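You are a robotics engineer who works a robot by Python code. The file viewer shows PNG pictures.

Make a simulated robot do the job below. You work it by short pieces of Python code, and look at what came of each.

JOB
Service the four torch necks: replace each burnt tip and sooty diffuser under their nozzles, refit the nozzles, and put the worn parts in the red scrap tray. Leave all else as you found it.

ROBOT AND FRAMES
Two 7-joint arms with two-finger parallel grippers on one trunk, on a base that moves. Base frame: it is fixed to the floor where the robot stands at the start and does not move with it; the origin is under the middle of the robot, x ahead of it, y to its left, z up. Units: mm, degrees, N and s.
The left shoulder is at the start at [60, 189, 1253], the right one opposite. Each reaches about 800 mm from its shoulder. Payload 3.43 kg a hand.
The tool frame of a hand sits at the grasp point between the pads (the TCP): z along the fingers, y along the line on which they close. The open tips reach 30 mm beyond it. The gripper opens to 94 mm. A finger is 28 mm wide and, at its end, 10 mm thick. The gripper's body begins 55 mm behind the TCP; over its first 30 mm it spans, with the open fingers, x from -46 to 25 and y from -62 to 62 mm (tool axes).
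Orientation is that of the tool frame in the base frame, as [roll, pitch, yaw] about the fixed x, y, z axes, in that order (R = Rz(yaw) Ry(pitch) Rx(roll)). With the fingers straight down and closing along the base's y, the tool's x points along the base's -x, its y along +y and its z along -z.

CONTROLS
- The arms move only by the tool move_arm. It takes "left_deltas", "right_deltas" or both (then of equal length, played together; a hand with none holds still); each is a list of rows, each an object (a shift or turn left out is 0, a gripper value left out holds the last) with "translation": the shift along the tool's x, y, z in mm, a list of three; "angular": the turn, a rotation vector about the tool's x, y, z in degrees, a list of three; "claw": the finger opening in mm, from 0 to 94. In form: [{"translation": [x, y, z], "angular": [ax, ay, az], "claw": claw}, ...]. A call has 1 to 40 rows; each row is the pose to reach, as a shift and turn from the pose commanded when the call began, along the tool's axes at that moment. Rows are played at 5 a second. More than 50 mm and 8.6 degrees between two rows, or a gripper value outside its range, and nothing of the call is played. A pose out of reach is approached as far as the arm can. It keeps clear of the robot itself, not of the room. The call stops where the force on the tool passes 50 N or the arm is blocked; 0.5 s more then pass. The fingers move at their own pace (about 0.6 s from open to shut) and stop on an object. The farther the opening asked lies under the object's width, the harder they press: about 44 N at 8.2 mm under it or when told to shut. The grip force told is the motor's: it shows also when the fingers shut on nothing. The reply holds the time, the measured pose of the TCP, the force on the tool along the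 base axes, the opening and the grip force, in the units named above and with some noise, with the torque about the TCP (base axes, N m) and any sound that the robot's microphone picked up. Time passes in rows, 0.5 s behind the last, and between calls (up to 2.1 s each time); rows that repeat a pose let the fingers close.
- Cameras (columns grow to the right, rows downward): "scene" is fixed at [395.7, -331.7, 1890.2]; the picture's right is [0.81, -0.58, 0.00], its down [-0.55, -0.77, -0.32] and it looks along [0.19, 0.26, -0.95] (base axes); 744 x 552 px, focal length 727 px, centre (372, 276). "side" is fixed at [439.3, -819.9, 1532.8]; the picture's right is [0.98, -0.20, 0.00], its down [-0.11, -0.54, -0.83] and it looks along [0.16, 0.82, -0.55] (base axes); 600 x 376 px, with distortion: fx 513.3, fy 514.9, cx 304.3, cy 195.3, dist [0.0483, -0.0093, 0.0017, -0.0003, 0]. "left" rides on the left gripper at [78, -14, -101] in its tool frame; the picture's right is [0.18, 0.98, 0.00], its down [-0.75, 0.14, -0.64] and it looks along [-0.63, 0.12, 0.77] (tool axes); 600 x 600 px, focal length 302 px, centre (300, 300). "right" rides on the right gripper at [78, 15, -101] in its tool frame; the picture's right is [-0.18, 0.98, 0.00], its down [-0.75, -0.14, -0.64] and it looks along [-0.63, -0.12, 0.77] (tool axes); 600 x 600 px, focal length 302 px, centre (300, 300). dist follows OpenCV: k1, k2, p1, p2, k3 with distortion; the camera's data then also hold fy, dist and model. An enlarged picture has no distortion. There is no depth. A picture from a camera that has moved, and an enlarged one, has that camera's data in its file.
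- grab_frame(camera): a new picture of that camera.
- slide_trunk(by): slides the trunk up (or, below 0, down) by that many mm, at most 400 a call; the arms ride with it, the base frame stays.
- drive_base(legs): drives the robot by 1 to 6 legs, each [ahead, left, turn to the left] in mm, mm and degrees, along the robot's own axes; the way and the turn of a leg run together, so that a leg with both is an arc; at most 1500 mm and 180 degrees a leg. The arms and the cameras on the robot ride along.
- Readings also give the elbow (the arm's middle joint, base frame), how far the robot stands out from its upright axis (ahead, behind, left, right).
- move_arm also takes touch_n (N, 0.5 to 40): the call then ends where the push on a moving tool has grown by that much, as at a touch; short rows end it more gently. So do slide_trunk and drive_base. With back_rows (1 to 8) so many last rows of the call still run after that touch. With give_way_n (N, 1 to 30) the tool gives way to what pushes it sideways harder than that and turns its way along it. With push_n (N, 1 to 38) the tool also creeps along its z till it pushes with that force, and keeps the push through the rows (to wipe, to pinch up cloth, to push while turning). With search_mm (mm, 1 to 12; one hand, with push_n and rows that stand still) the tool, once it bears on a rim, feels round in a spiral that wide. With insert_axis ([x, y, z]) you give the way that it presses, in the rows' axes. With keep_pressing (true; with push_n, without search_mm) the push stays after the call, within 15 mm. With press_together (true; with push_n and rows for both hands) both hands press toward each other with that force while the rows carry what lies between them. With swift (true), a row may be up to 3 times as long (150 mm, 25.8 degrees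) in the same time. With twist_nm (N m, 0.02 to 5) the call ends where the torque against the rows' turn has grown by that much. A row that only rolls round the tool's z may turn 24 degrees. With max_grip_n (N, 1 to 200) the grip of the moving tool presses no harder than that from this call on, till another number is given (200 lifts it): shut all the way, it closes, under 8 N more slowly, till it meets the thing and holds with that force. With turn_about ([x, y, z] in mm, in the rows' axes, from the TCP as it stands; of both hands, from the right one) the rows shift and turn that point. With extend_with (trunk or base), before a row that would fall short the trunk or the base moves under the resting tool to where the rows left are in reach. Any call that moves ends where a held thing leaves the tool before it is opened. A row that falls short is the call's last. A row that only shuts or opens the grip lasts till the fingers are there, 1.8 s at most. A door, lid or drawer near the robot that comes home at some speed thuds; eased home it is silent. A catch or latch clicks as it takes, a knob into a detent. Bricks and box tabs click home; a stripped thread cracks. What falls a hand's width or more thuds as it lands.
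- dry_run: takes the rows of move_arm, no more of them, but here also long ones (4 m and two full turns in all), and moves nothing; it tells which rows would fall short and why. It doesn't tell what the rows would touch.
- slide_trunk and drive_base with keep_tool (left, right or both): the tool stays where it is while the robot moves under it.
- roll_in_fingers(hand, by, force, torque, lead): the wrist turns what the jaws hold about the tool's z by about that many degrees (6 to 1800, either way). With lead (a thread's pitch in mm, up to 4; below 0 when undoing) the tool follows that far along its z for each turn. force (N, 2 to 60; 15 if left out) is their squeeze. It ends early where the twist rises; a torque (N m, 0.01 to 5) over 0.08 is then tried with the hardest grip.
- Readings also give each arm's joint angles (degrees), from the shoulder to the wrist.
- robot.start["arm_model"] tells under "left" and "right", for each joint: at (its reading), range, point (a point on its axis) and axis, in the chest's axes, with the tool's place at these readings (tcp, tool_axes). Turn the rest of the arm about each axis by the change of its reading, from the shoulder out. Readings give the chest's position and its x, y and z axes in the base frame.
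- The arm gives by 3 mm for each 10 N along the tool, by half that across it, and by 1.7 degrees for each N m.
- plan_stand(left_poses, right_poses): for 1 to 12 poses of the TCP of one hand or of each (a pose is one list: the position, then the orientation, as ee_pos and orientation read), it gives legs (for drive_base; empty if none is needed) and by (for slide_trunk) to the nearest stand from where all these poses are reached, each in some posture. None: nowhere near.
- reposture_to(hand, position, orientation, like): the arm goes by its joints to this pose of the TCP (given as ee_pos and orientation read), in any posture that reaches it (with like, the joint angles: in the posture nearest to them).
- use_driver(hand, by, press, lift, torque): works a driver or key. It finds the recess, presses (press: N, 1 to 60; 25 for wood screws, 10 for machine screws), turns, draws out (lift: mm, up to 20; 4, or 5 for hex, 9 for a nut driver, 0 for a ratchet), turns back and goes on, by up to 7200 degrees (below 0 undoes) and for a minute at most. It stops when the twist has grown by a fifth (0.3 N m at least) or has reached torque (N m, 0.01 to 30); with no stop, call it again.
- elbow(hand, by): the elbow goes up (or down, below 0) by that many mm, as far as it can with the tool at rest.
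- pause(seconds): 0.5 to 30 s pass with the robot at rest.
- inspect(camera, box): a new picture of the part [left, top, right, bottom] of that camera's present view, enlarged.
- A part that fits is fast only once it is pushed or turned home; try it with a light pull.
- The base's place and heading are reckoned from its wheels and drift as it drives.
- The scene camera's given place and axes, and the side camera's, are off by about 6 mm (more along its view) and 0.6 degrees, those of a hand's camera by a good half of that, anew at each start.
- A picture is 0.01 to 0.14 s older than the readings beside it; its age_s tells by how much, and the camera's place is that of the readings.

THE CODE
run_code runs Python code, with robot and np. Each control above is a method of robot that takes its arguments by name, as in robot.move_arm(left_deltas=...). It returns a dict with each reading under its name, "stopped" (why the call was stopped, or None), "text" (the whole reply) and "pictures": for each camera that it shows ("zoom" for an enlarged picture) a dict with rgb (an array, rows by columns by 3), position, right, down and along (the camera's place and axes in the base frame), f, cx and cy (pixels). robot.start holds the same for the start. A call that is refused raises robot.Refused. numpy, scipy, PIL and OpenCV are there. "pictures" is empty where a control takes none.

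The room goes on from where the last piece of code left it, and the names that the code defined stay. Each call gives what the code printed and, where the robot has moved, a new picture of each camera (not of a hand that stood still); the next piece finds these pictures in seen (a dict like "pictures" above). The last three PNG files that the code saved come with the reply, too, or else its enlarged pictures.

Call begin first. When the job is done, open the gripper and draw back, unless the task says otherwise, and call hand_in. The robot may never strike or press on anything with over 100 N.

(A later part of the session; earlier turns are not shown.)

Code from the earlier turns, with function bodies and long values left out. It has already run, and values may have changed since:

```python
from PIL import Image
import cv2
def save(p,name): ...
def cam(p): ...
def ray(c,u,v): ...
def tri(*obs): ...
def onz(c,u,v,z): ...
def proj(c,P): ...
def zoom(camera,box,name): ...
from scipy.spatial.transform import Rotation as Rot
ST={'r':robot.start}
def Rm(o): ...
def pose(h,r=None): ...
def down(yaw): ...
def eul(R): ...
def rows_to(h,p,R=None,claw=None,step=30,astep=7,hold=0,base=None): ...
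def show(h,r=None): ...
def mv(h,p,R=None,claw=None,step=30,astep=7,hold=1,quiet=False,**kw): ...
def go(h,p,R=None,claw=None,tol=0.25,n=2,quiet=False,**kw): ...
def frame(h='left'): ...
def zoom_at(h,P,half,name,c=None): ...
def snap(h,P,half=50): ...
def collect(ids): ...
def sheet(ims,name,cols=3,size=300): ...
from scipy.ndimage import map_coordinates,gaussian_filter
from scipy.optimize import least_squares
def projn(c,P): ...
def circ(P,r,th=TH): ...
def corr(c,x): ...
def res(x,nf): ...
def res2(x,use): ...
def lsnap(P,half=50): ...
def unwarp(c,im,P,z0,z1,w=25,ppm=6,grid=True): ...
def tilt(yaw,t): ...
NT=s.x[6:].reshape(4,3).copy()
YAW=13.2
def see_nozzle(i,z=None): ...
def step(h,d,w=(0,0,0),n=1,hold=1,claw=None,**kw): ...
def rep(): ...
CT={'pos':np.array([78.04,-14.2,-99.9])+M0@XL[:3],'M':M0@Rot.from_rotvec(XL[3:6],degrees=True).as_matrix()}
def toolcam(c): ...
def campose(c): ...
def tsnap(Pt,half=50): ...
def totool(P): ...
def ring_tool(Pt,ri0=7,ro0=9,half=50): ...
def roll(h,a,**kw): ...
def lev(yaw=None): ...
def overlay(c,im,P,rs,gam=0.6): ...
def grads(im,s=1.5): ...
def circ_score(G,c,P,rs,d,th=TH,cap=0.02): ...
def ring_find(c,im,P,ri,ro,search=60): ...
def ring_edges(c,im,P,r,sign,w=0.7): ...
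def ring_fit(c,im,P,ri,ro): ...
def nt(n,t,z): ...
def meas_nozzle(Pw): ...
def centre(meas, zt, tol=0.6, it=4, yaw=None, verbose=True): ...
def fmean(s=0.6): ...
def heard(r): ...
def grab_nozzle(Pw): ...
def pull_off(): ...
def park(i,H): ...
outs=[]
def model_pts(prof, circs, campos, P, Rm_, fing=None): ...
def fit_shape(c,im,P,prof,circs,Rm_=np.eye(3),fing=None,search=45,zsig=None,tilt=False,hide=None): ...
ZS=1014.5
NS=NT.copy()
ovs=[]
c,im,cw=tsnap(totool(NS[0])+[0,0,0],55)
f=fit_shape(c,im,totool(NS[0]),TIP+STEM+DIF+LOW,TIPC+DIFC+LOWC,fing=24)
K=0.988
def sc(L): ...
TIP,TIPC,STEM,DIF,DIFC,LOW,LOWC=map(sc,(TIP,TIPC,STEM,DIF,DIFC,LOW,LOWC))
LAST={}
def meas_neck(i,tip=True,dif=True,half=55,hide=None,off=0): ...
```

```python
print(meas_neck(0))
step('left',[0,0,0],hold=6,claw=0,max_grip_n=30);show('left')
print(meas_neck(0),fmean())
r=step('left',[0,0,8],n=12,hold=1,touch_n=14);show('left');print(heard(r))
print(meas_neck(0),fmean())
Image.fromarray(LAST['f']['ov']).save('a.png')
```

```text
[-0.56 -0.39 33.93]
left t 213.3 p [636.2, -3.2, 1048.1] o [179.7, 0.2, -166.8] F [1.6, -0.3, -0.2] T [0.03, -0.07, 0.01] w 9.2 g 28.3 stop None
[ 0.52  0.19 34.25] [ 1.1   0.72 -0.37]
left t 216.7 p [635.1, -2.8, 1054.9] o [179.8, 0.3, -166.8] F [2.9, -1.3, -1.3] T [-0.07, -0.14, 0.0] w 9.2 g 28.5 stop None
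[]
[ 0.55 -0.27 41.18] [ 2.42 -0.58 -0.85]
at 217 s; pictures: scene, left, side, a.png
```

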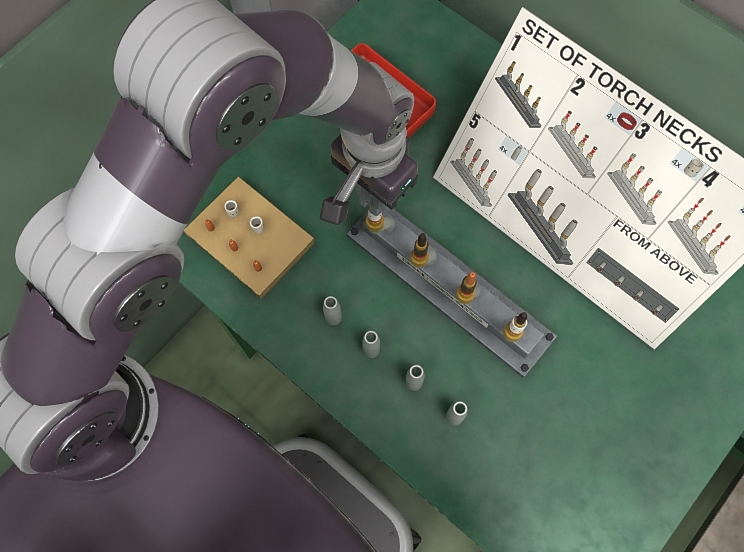

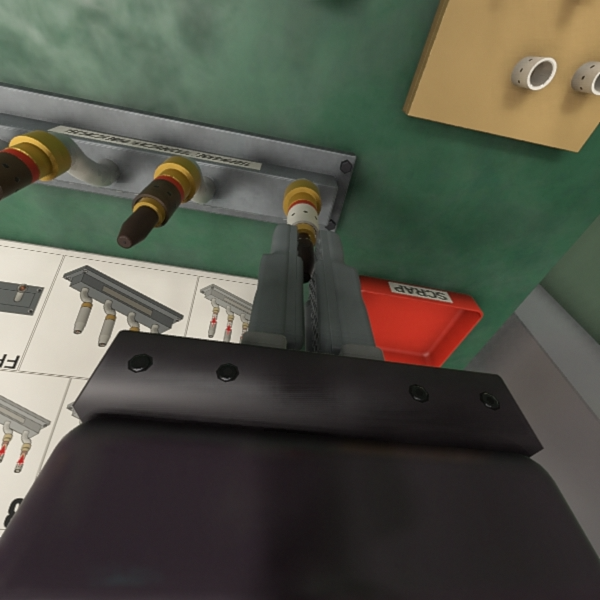

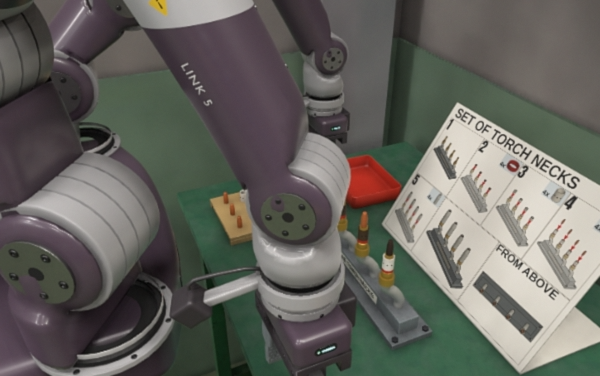

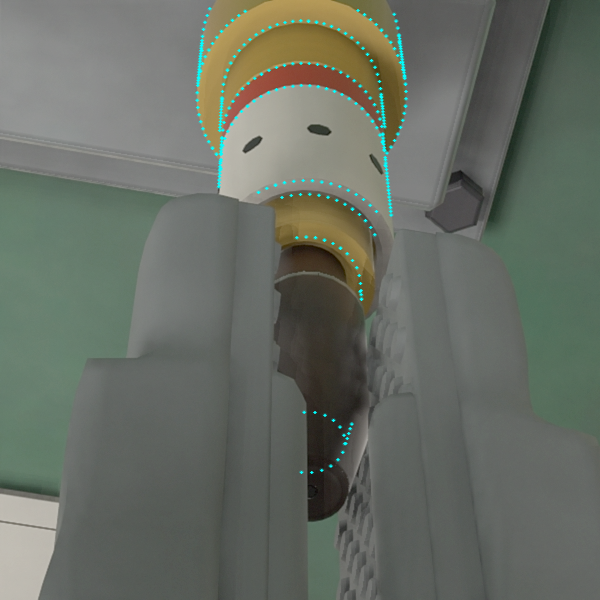

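```python
r=step('left',[0.5,0,8],n=6,hold=1,touch_n=8);show('left');print(heard(r))
r=step('left',[0,0,8],n=6,hold=1,touch_n=8);show('left');print(heard(r))
c,im,cw=tsnap(np.array([0,0,42.]),40);a=im
r=step('left',[0,0,25],n=5,hold=1,touch_n=8);show('left');print(heard(r))
c,im,cw=tsnap(np.array([0,0,52.]),50)
sheet([(255*(x/255.)**0.6) for x in (a,im)],'a.png',2,600)
```

```text
left t 218.9 p [637.8, -2.9, 1063.9] o [179.7, 0.1, -166.8] F [0.2, -0.7, 0.1] T [0.02, -0.02, -0.01] w 9.2 g 28.5 stop None
[]
left t 220.6 p [636.4, -3.0, 1072.4] o [179.7, 0.1, -166.8] F [-0.4, 0.0, -0.5] T [0.04, 0.01, 0.04] w 9.2 g 28.9 stop None
[]
left t 222.1 p [636.0, -1.8, 1097.7] o [179.7, 0.2, -166.8] F [0.3, 0.1, 0.1] T [-0.03, 0.01, 0.01] w 9.2 g 28.4 stop None
[]
at 222 s; pictures: scene, left, side, a.png
```

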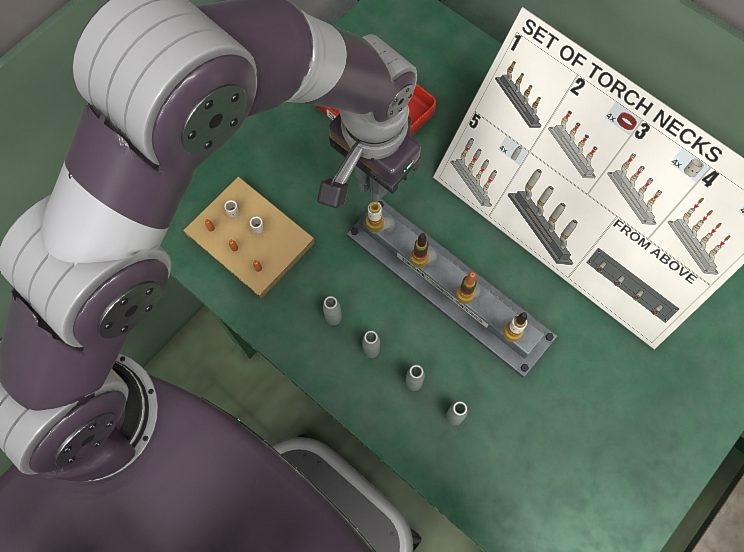

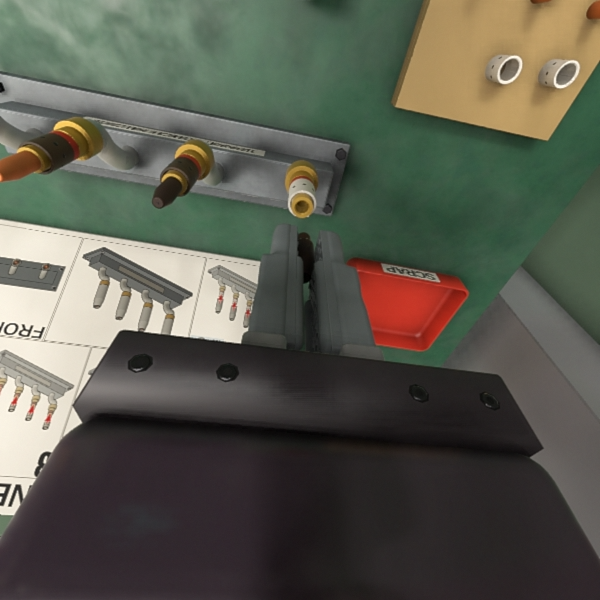

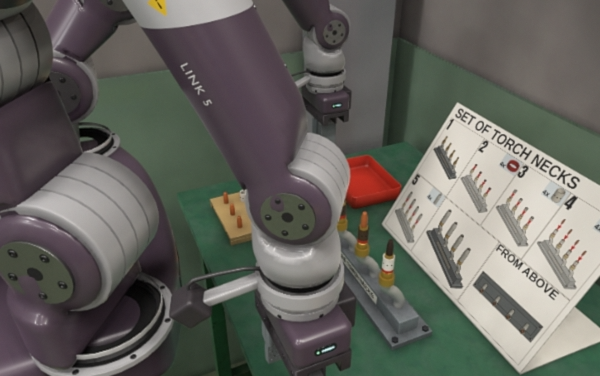

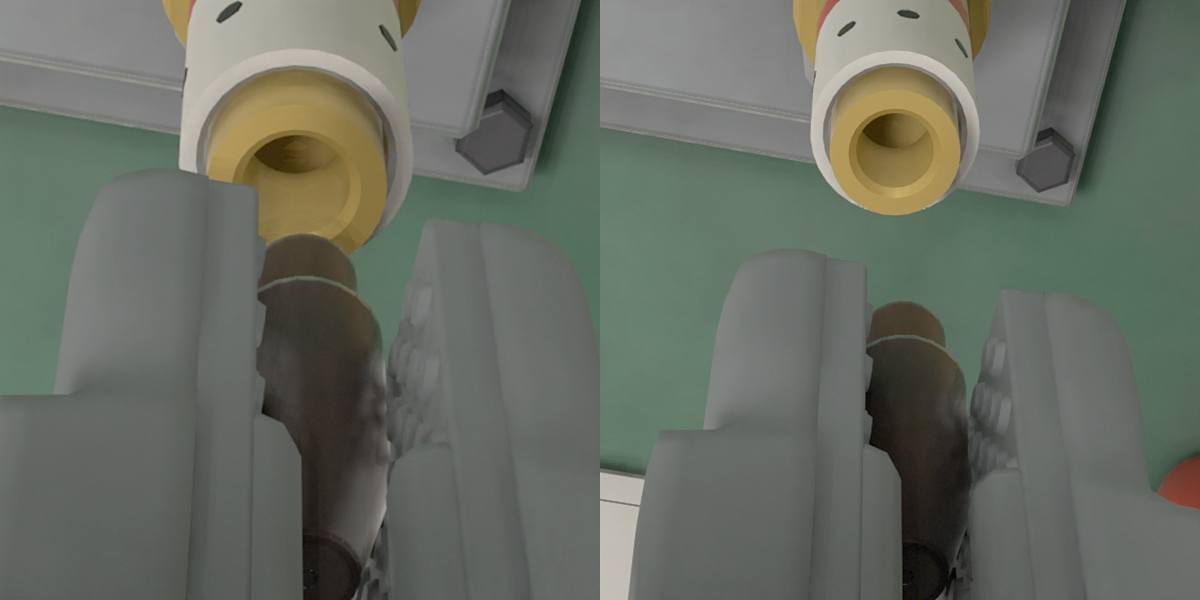

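```python
ZTAB=849.0
WSPOT={'t0':nt(630,-45,0),'t1':nt(630,5,0),'t3':nt(630,55,0),'d1':nt(685,-35,0),'d2':nt(685,25,0)}
for k,q in WSPOT.items(): print(k,q,robot.dry_run(left_deltas=rows_to('left',q+[0,0,885],down(YAW),step=45))['text'])
mv('left',WSPOT['t0']+[0,0,1097],down(YAW),quiet=True)
mv('left',WSPOT['t0']+[0,0,925],down(YAW),hold=2)
```

```text
t0 [623.63 100.05   0.  ] every row is in reach
t1 [612.21 148.73   0.  ] every row is in reach
t3 [600.8  197.41   0.  ] every row is in reach
d1 [674.89 122.35   0.  ] every row is in reach
d2 [661.19 180.76   0.  ] every row is in reach
left t 225.7 p [621.2, 97.4, 922.9] o [-180.0, 0.0, -166.7] F [-0.1, -0.5, 0.6] T [0.0, -0.01, -0.02] w 9.2 g 28.1 stop None
at 226 s; pictures: scene, left, side
```

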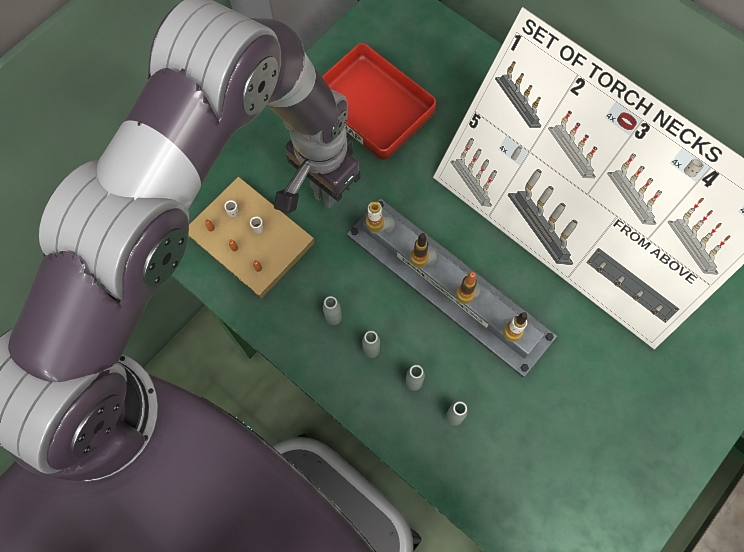

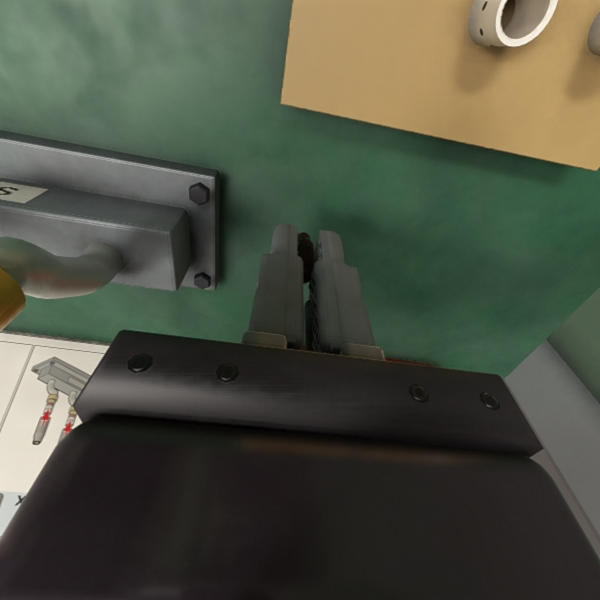

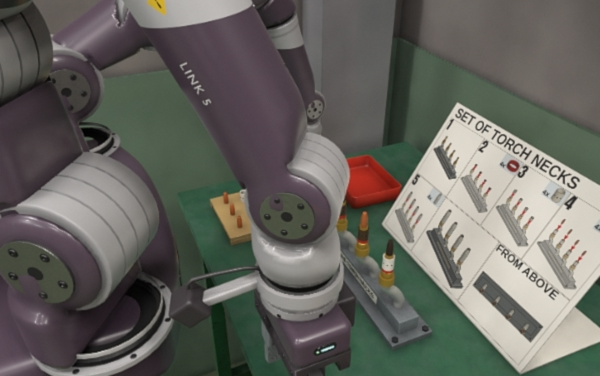

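```python
def release(w0,w1):
    step('left',[0,0,0],hold=2,claw=w0);step('left',[0,0,0],hold=1,claw=w1)
r=step('left',[0,0,-20],lev(),n=3,hold=1,touch_n=3);show('left')
r=step('left',[0,0,-16],n=16,hold=1,touch_n=2.5);show('left');print(fmean())
assert r['stopped']
release(14,24);show('left')
c,im,cw=tsnap(np.array([0,0,28.]),45);Image.fromarray((255*(im/255.)**0.6).astype(np.uint8)).save('a.png')
```

```text
left t 227.0 p [621.4, 96.9, 905.1] o [-179.9, 0.0, -167.3] F [-0.5, 0.0, -0.8] T [0.03, -0.03, -0.01] w 9.2 g 28.3 stop None
left t 229.9 p [622.2, 98.3, 893.5] o [-179.9, -0.1, -167.3] F [0.2, -0.2, -0.3] T [0.04, -0.02, -0.01] w 9.2 g 28.3 stop stopped in row 12 (left hand): the force on the tool changed by as much as was asked; the commanded pose now lies on the row's line, as far along as the tool got
[-0.08 -0.28 -0.17]
left t 232.3 p [622.6, 98.6, 893.8] o [180.0, -0.1, -167.3] F [-0.8, 0.5, -0.4] T [0.01, 0.01, -0.04] w 24.4 g 0.1 stop None
at 232 s; pictures: scene, left, side, a.png
```

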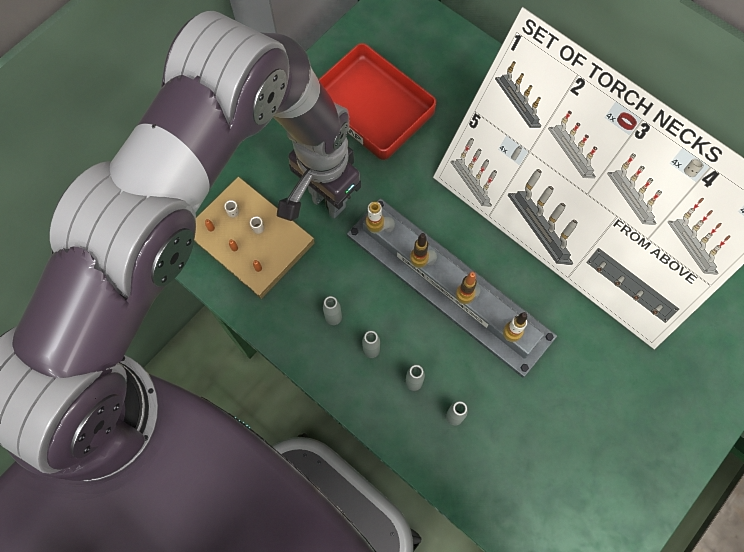

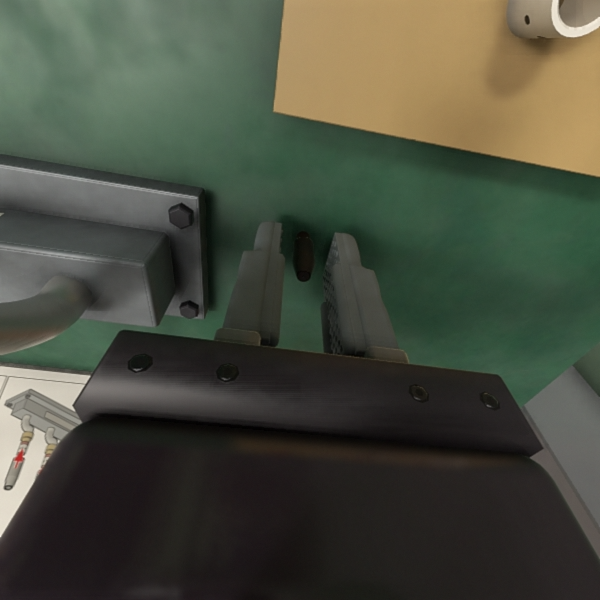

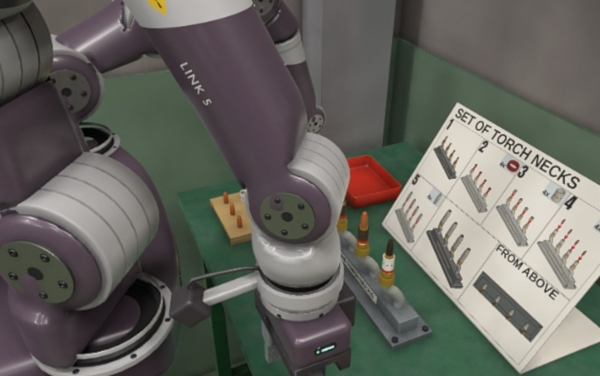

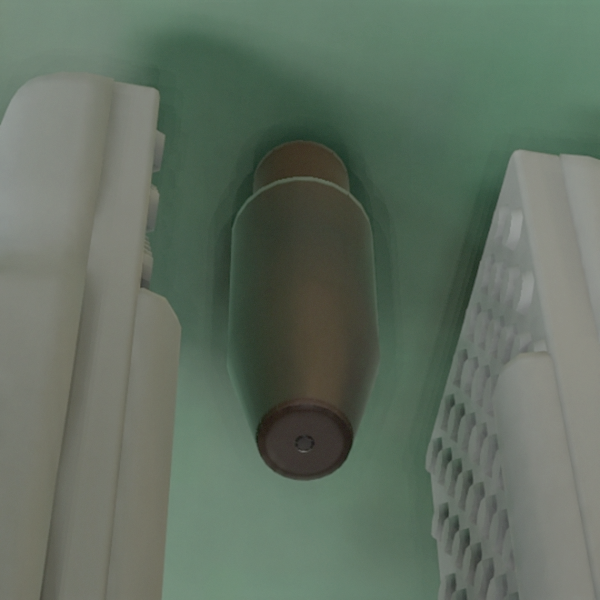

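```python
SHK=[(0,3.7,10.3,3.7)];SHKC=[(10.3,3.7)]
def upR():
    R=pose('left')[1];return R.T@down(eul(R)[2]+180)
def meas_obj(Pw,prof,circs,off=0,half=45,search=60,tilt=False,zsig=None,mininl=0.35):
    Pt=totool(Pw);c,im,cw=tsnap(Pt+[0,0,off],half)
    p2,R2=campose(cw);z=(Pt[2]+(R2.T@(Pw-p2))[2])/2;Pt[2]=z
    f=fit_shape(c,im,Pt,prof,circs,Rm_=upR(),fing=ST['r']['left_width'],search=search,tilt=tilt,zsig=zsig)
    P=f['P'];Pz=c['position']+(P-c['position'])*(z-c['position'][2])/(P[2]-c['position'][2])
    LAST.update(f=f,c=c,im=im,Pz=Pz,P=P)
    p,R=pose('left');LAST['W']=(p+p2)/2+R@((P+Pz)/2);LAST['Wz']=(p+p2)/2+R@Pz;LAST['Ws']=(p+p2)/2+R@P
    assert f['inl']>mininl and abs(P[2]-z)<6,(f['inl'],P,z)
    return (P+Pz)/2
WP={}
p,R=pose('left')
print(meas_obj(np.array([p[0],p[1],ZTAB+10.3]),TIP+SHK,TIPC+SHKC,off=-8),LAST['P'],LAST['Pz'],LAST['f']['inl'],LAST['f']['res']);WP['t0']=LAST['Wz'];a=LAST['f']['ov']
step('left',[0,0,70],n=4,hold=1)
ZB=874.0
SP=np.array([[477,66,ZB],[466,113,ZB],[455,160.5,ZB]])
SD_=np.array([[512,119.5,ZB+22.3],[496,162.7,ZB+22.3]])
mv('left',SP[0]+[0,0,85],down(YAW),hold=3)
print(meas_obj(SP[0],TIP,TIPC,off=-10,search=90),LAST['P'],LAST['Pz'],LAST['f']['inl'],LAST['Ws'],LAST['Wz'])
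sheet([a,LAST['f']['ov']],'a.png',2,600)
```

```text
[ 1.4  -0.29 34.09] [ 1.58 -0.32 33.78] [ 1.22 -0.25 34.4 ] 0.768595041322314 {0: 0.01, 1: -0.02, 2: 0.07, 100: -0.01, 101: 0.0, 102: 0.02}
left t 235.7 p [476.1, 63.5, 959.1] o [179.9, -0.1, -166.8] F [-0.2, 0.4, 0.3] T [0.01, 0.01, 0.01] w 24.4 g 0.0 stop None
[ 0.44  8.1  86.94] [-0.12  8.27 88.28] [ 1.    7.93 85.6 ] 0.801980198019802 [474.51  72.02 871.34] [473.5   71.43 874.01]
at 236 s; pictures: scene, left, side, a.png
```

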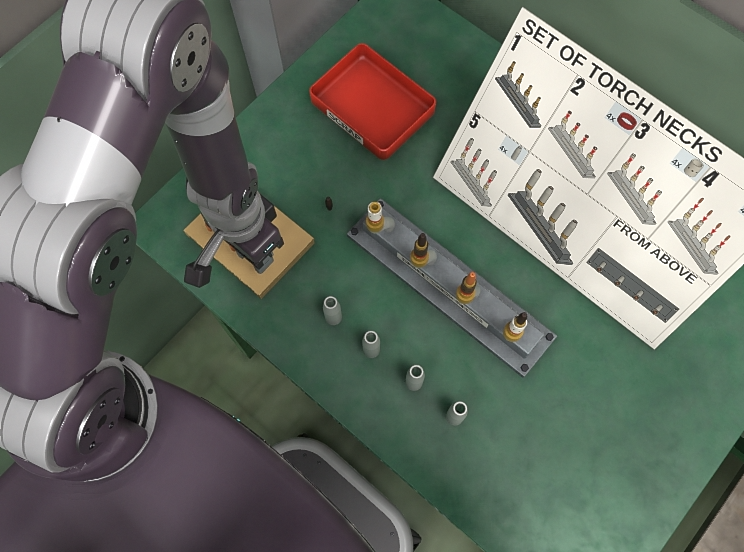

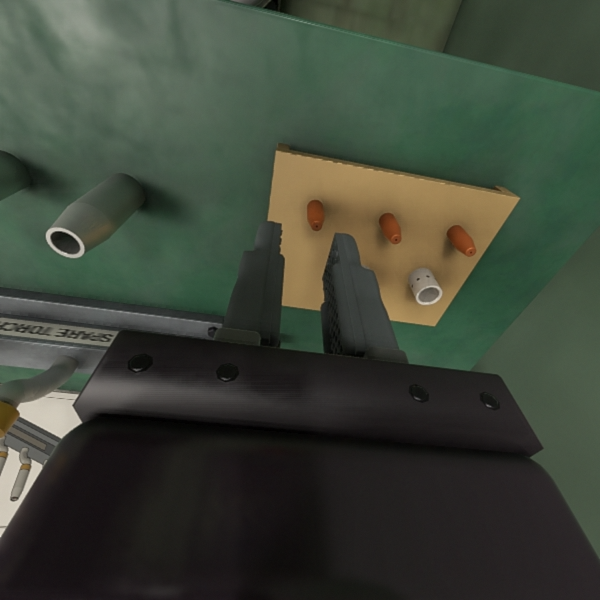

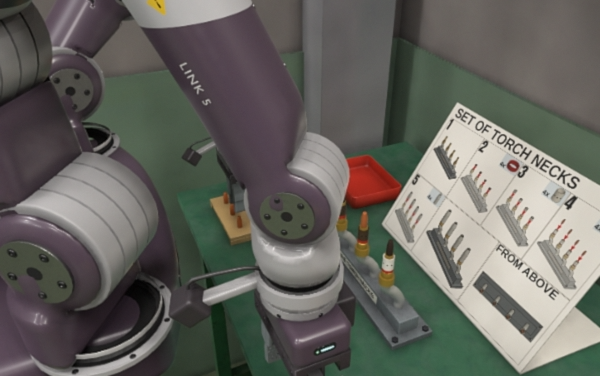

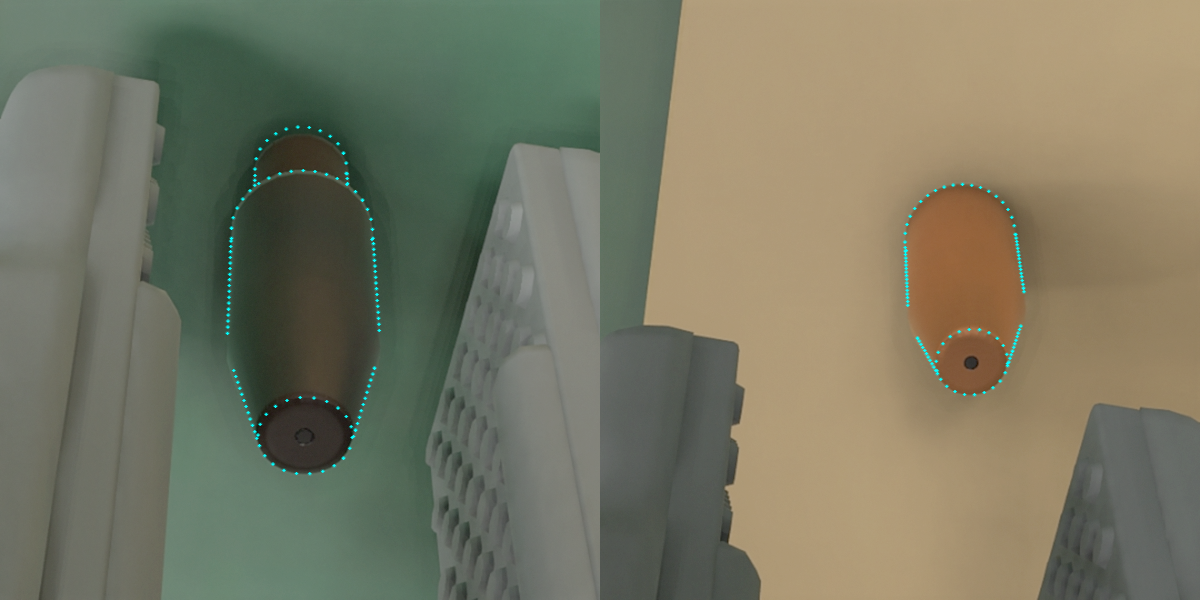

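```python
dlt=LAST['Ws']-SP[0];SP+=dlt;SD_+=dlt
def m_sp(k):
    P=meas_obj(SP[k],TIP,TIPC,off=-10);return P
centre(lambda:m_sp(0),58,tol=1.0,it=2);m_sp(0);print(LAST['Ws'],LAST['Wz'])
SP[:,2]=(SP[0,2]+LAST['Ws'][2])/2
centre(lambda:m_sp(0),33.5,tol=0.6,it=3);print(m_sp(0),LAST['P'],LAST['Ws'],LAST['Wz']);a=LAST['f']['ov']
step('left',[0,0,0],hold=6,claw=0,max_grip_n=25);show('left')
print(m_sp(0),LAST['P'],LAST['f']['inl'])
sheet([a,LAST['f']['ov']],'a.png',2,600)
```

```text
off [-0.08  8.25 30.23]
  off [-0.46  0.16 -0.76]
[474.13  71.92 870.82] [473.88  71.81 871.34]
  off [-0.55  0.17 23.91]
  off [-0.67 -0.64 -0.22]
  off [ 0.96  0.08 -0.03]
[ 0.3  -0.21 33.78] [-0.06 -0.14 34.4 ] [474.67  71.96 869.85] [474.    71.67 871.08]
left t 242.8 p [473.5, 72.6, 905.3] o [-179.5, 0.0, -166.9] F [-0.3, -0.1, 0.3] T [0.0, -0.01, 0.03] w 9.7 g 22.0 stop None
[-0.53  0.28 34.89] [-0.57  0.29 34.96] 0.6551724137931034
at 243 s; pictures: scene, left, side, a.png
```

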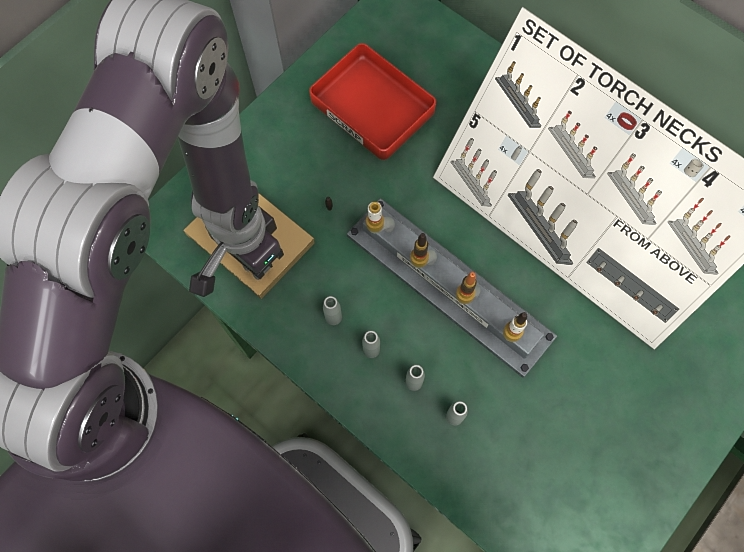

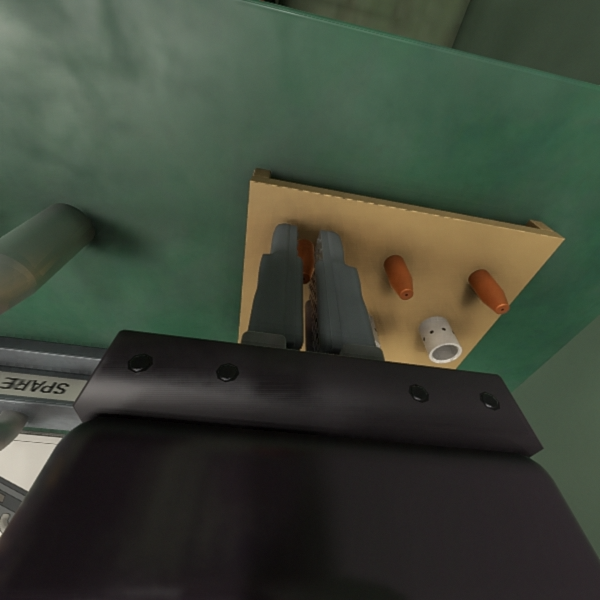

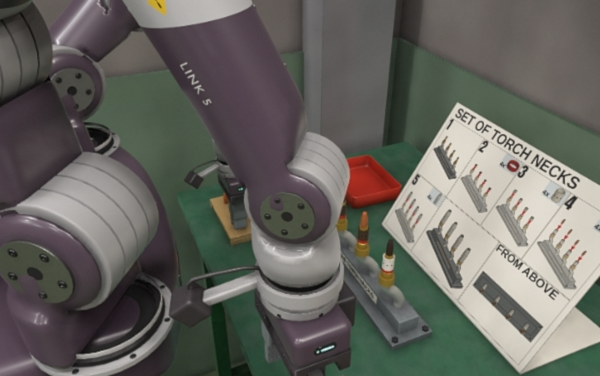

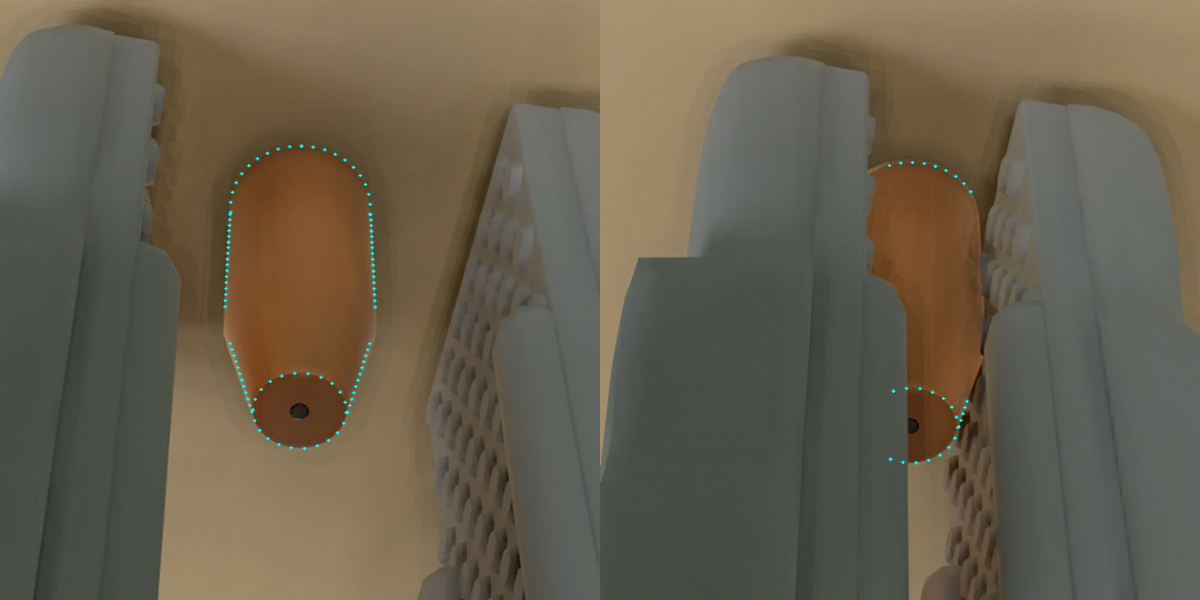

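```python
SHK=[(0,3.7,9.5,3.7)];SHKC=[(9.3,3.7)]
def meas_held(P0,prof,circs,off=0,half=45,tilt=False,zsig=0.3,search=20):
    c,im,cw=tsnap(np.array(P0)+[0,0,off],half)
    f=fit_shape(c,im,P0,prof,circs,fing=ST['r']['left_width']+1.5,search=search,tilt=tilt,zsig=zsig)
    LAST.update(f=f,c=c,im=im);return f
HT=np.array([-0.55,0.25,34.7])
r=step('left',[0,0,16],n=10,hold=1,touch_n=6);show('left');assert not r['stopped']
r=step('left',[0,0,50],n=4,hold=2);show('left')
f=meas_held(HT,TIP+SHK,TIPC+SHKC,off=-5);print(f['P'],f['inl'],f['res']);a=f['ov'];HT=f['P']
f=meas_held(HT,TIP+SHK,TIPC+SHKC,off=-5,tilt=True);print(f['P'],f['tilt'],f['inl'],f['res'])
p,R=pose('left')
mv('left',[p[0],p[1],1100],down(YAW),quiet=True)
mv('left',NS[0]+[0,0,75],down(YAW),hold=2)
def hide_tip(H):
    def h(pts):
        cpos=CT['pos'];out=np.zeros(len(pts),bool)
        for s,r in[(-15,6),(-8,6),(-4,6),(0,6),(4,4.3),(8,4.3),(10.5,4.3)]:
            z=H[2]+s;q=cpos+(pts-cpos)*((z-cpos[2])/(pts[:,2]-cpos[2]))[:,None]
            out|=(np.hypot(q[:,0]-H[0],q[:,1]-H[1])<r)&(pts[:,2]>z)
        return out
    return h
print(meas_neck(0,tip=False,hide=hide_tip(HT)),LAST['P'],LAST['Pz'],LAST['f']['inl'],LAST['f']['res'])
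sheet([a,LAST['f']['ov']],'a.png',2,600)
```

```text
left t 245.2 p [474.5, 71.9, 921.0] o [-179.5, 0.0, -166.9] F [-0.3, 0.6, -0.3] T [0.0, 0.0, 0.04] w 9.7 g 21.7 stop None
left t 246.5 p [474.8, 72.0, 970.6] o [-179.7, 0.1, -166.8] F [-0.4, 0.1, -0.7] T [-0.04, 0.02, -0.01] w 9.7 g 21.7 stop None
[-0.23  0.14 34.69] 0.7058823529411765 {0: 0.07, 1: 0.02, 2: -0.01, 100: 0.06, 102: 0.09}
[-0.24  0.13 34.69] [-0.01  0.29] 0.7692307692307693 {0: 0.04, 1: 0.06, 2: 0.0, 100: 0.07, 102: 0.09}
left t 250.5 p [635.2, -5.3, 1089.0] o [-179.9, 0.0, -166.7] F [0.5, -0.1, -0.5] T [-0.02, 0.0, 0.04] w 9.7 g 22.5 stop None
[-1.03  2.11 75.59] [-1.32  2.18 76.23] [-0.75  2.05 74.96] 0.5541666666666667 {0: -0.29, 1: -0.05, 2: -0.21, 3: -0.15, 4: -0.05, 5: 0.01, 6: 0.15, 7: 0.17, 100: -0.02, 101: -0.01, 102: 0.05, 103: -0.03, 104: -0.01}
at 250 s; pictures: scene, left, side, a.png
```

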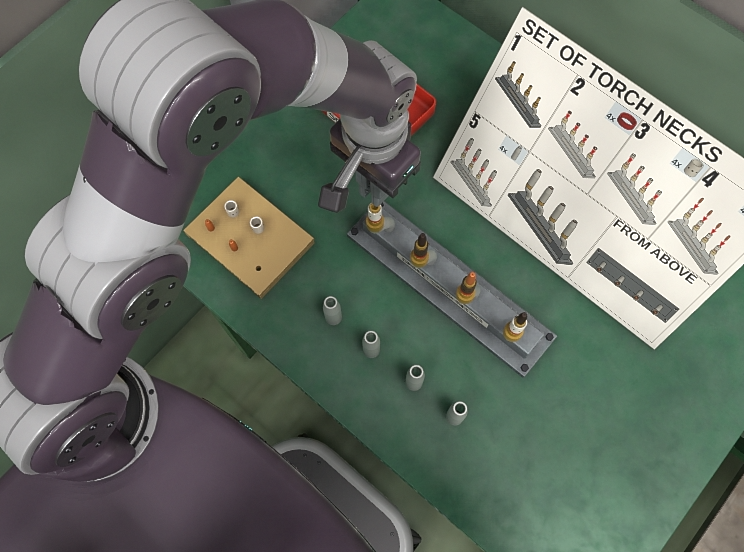

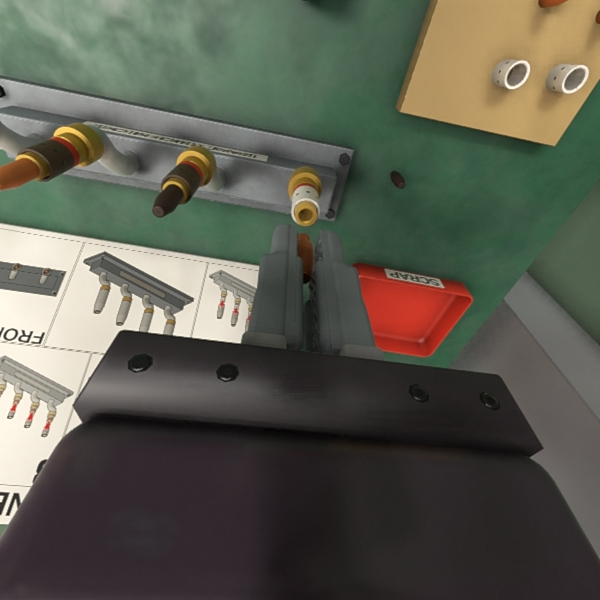

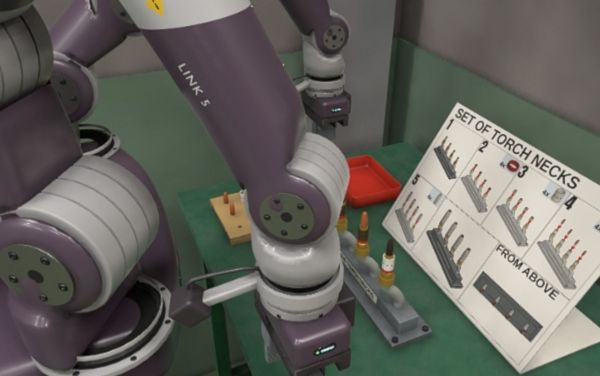

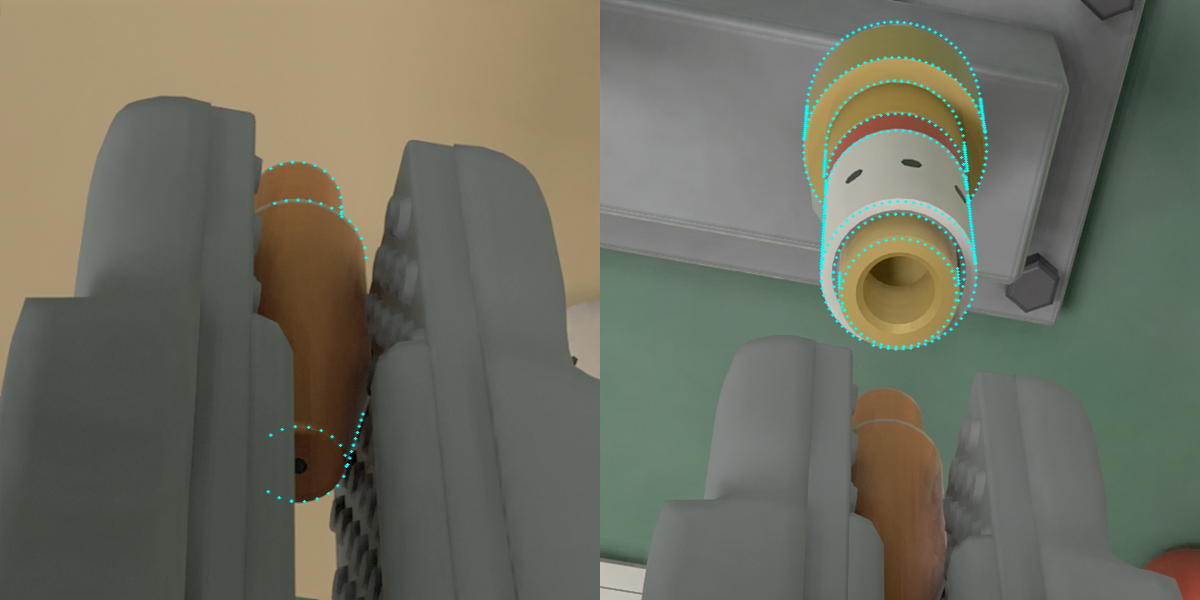

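```python
def occ(L):
    o=[]
    for s0,r0,s1,r1 in L:
        n=int(np.ceil((s1-s0)/2.8));ss=np.linspace(s0,s1,n+1);rr=np.linspace(r0,r1,n+1)
        o+=[(ss[k],rr[k],ss[k+1],rr[k+1]) for k in range(n)]
    return o
def meas_stem(i,tip=False,dif=True,hide=None,off=12,half=50):
    prof=(TIP if tip else [])+[(0,6.2,0.7,6.9),(0.7,6.9,33,6.9)]+(occ(DIF) if dif else [])+occ(LOW[:1])+LOW[1:]
    circs=(TIPC if tip else [(0,4.6)])+[(0.7,6.9)]+LOWC[1:]
    Pt=totool(NS[i]);c,im,cw=tsnap(Pt+[0,0,off],half)
    p2,R2=campose(cw);z=(Pt[2]+(R2.T@(NS[i]-p2))[2])/2;Pt[2]=z
    f=fit_shape(c,im,Pt,prof,circs,Rm_=upR(),fing=ST['r']['left_width']+1,hide=hide)
    P=f['P'];Pz=c['position']+(P-c['position'])*(z-c['position'][2])/(P[2]-c['position'][2])
    LAST.update(f=f,c=c,im=im,Pz=Pz,P=P)
    assert f['inl']>0.3 and abs(P[2]-z)<4,(f['inl'],P,z)
    return (P+Pz)/2
def align(meas,tgt,tol=0.45,it=6,gain=0.8):
    for k in range(it+1):
        P=meas();e=P-tgt;print('  off',e,'size/z',LAST['P'][[0,2]],LAST['Pz'][[0,2]],round(LAST['f']['inl'],2))
        if (np.hypot(*e[:2])<tol and abs(e[2])<1.3) or k==it:break
        R=pose('left')[1];g=np.array([gain,gain,1]) if np.hypot(*e[:2])<1.5 else 1
        d=R@(e*g)
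        if abs(e[2])<1.0:d[2]=0
        n=max(1,int(np.ceil(np.linalg.norm(d)/8)))
        r=step('left',d,lev() if (k==0 and n>1) else (0,0,0),n=n,hold=2,touch_n=4);assert not r['stopped'],r['stopped']
    return e
ms=lambda:meas_stem(0,hide=hide_tip(HT))
align(ms,HT+[0,0,21],tol=1,it=1)
a=LAST['f']['ov'];print(LAST['f']['res'])
align(ms,HT+[0,0,13.5])
sheet([a,LAST['f']['ov']],'a.png',2,600)
```

```text
off [-0.91  2.   19.46] size/z [-1.23 75.34] [-1.05 74.96] 0.76
  off [ 1.15 -0.63 -0.91] size/z [ 0.52 55.57] [ 1.32 53.99] 0.78
{0: -0.17, 1: -0.04, 2: -0.04, 3: 0.05, 4: 0.16, 101: 0.1, 113: -0.03, 114: -0.03}
  off [ 1.15 -0.63  6.6 ] size/z [ 0.51 55.6 ] [ 1.32 53.99] 0.77
  off [ 0.09 -1.65  1.35] size/z [-0.24 49.72] [-0.04 49.35] 0.78
  off [ 0.01  0.26 -0.25] size/z [-0.48 48.42] [ 0.04 47.46] 0.76
at 254 s; pictures: scene, left, side, a.png
```

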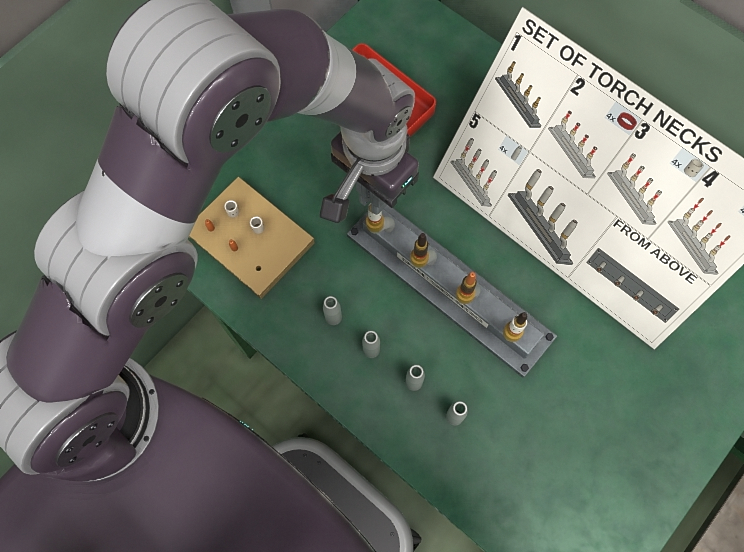

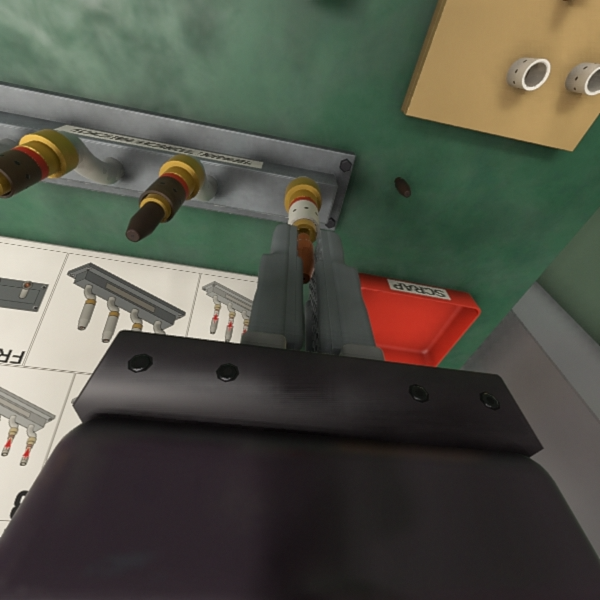

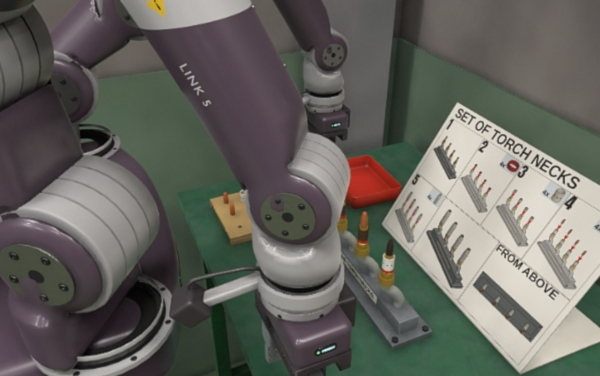

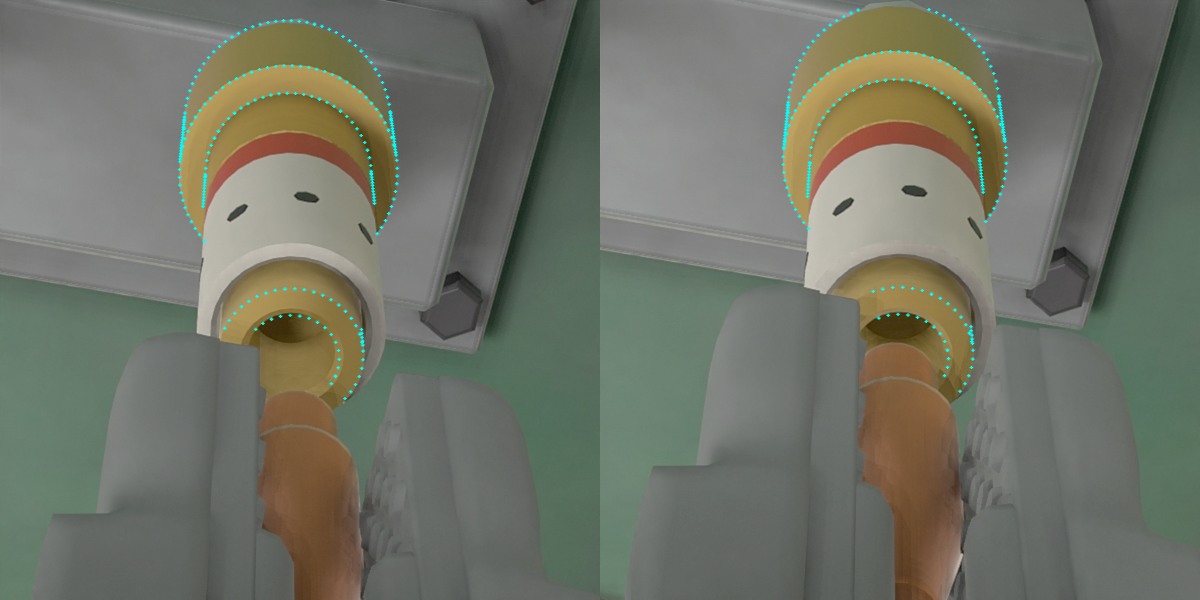

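```python
r=step('left',[0,0,-17],n=17,hold=1,touch_n=5);show('left');print(heard(r))
print(ms()-HT,fmean())
Image.fromarray(LAST['f']['ov']).save('a.png')
```

```text
left t 258.1 p [635.1, -3.3, 1048.8] o [179.9, 0.3, -166.7] F [0.0, 0.2, 0.0] T [0.0, 0.0, -0.02] w 9.7 g 22.0 stop stopped in row 17 (left hand): the force on the tool changed by as much as was asked; the commanded pose now lies on the row's line, as far along as the tool got
["stopped in row 17 (left hand): the force on the tool changed by as much as was asked; the commanded pose now lies on the row's line, as far along as the tool got"]
[-0.23 -0.01 -0.14] [-0.01  0.21 -0.36]
at 259 s; pictures: scene, left, side, a.png
```

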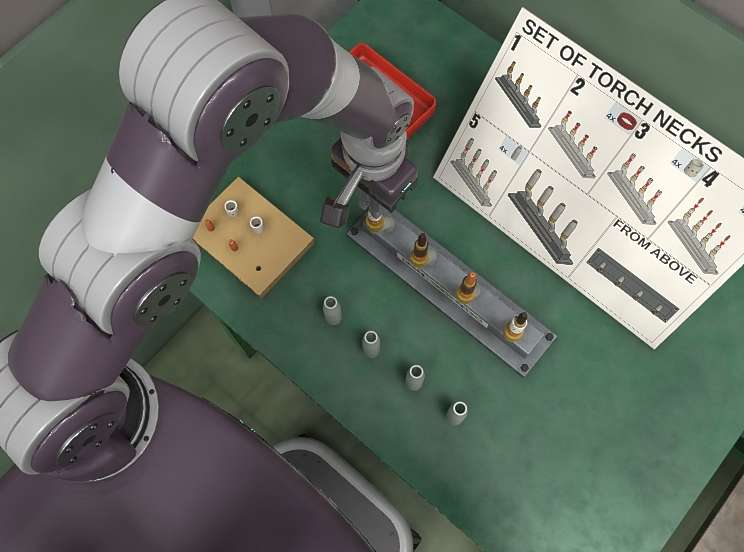

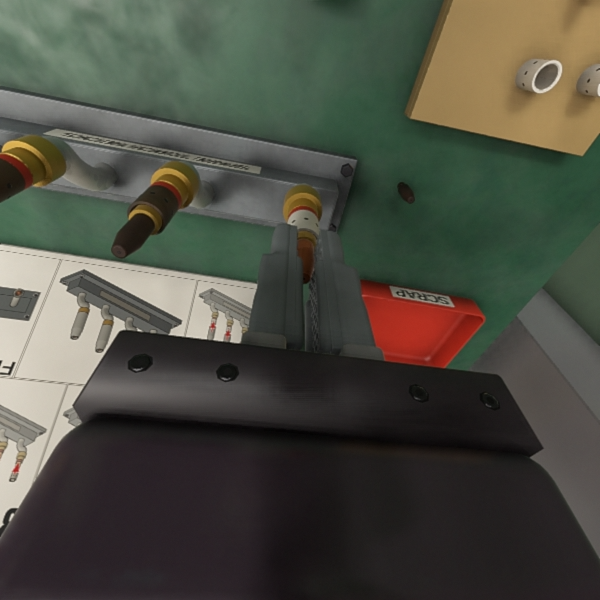

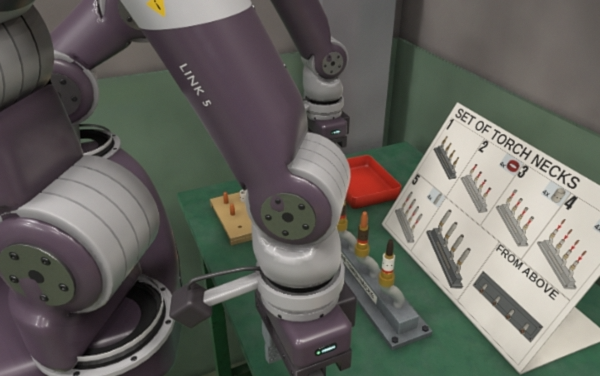

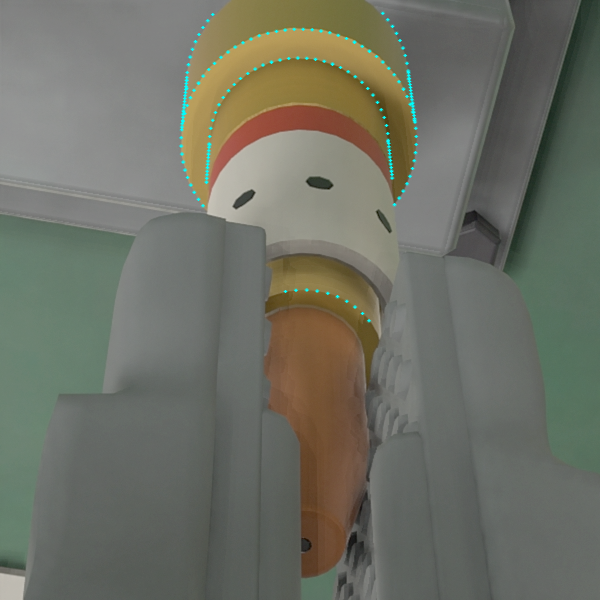

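```python
r=step('left',[0,0,-6],n=12,hold=1,touch_n=12);show('left');print(heard(r))
print(ms()-HT,fmean())
release(14,24);show('left')
print(meas_neck(0),LAST['f']['inl'],LAST['f']['res'])
Image.fromarray(LAST['f']['ov']).save('a.png')
```

```text
left t 261.2 p [634.7, -3.5, 1049.1] o [179.9, 0.3, -166.7] F [0.3, 0.1, 2.3] T [-0.05, 0.04, 0.0] w 9.7 g 22.4 stop stopped in row 10 (left hand): the force on the tool changed by as much as was asked; the commanded pose now lies on the row's line, as far along as the tool got
["stopped in row 10 (left hand): the force on the tool changed by as much as was asked; the commanded pose now lies on the row's line, as far along as the tool got"]
[-0.05 -0.39  0.02] [-0.18 -0.47  0.71]
left t 263.7 p [636.9, -3.3, 1048.6] o [179.8, 0.2, -166.7] F [-0.1, 0.0, 0.1] T [0.0, -0.03, 0.06] w 23.7 g 0.1 stop None
[ 0.21  0.29 34.05] 0.6735966735966736 {0: 0.0, 1: -0.1, 2: -0.11, 3: -0.19, 4: -0.05, 5: 0.04, 6: 0.05, 7: 0.23, 8: 0.09, 100: -0.08, 101: 0.1, 102: -0.04, 103: 0.02, 104: 0.01, 105: -0.11, 106: -0.07}
at 264 s; pictures: scene, left, side, a.png
```

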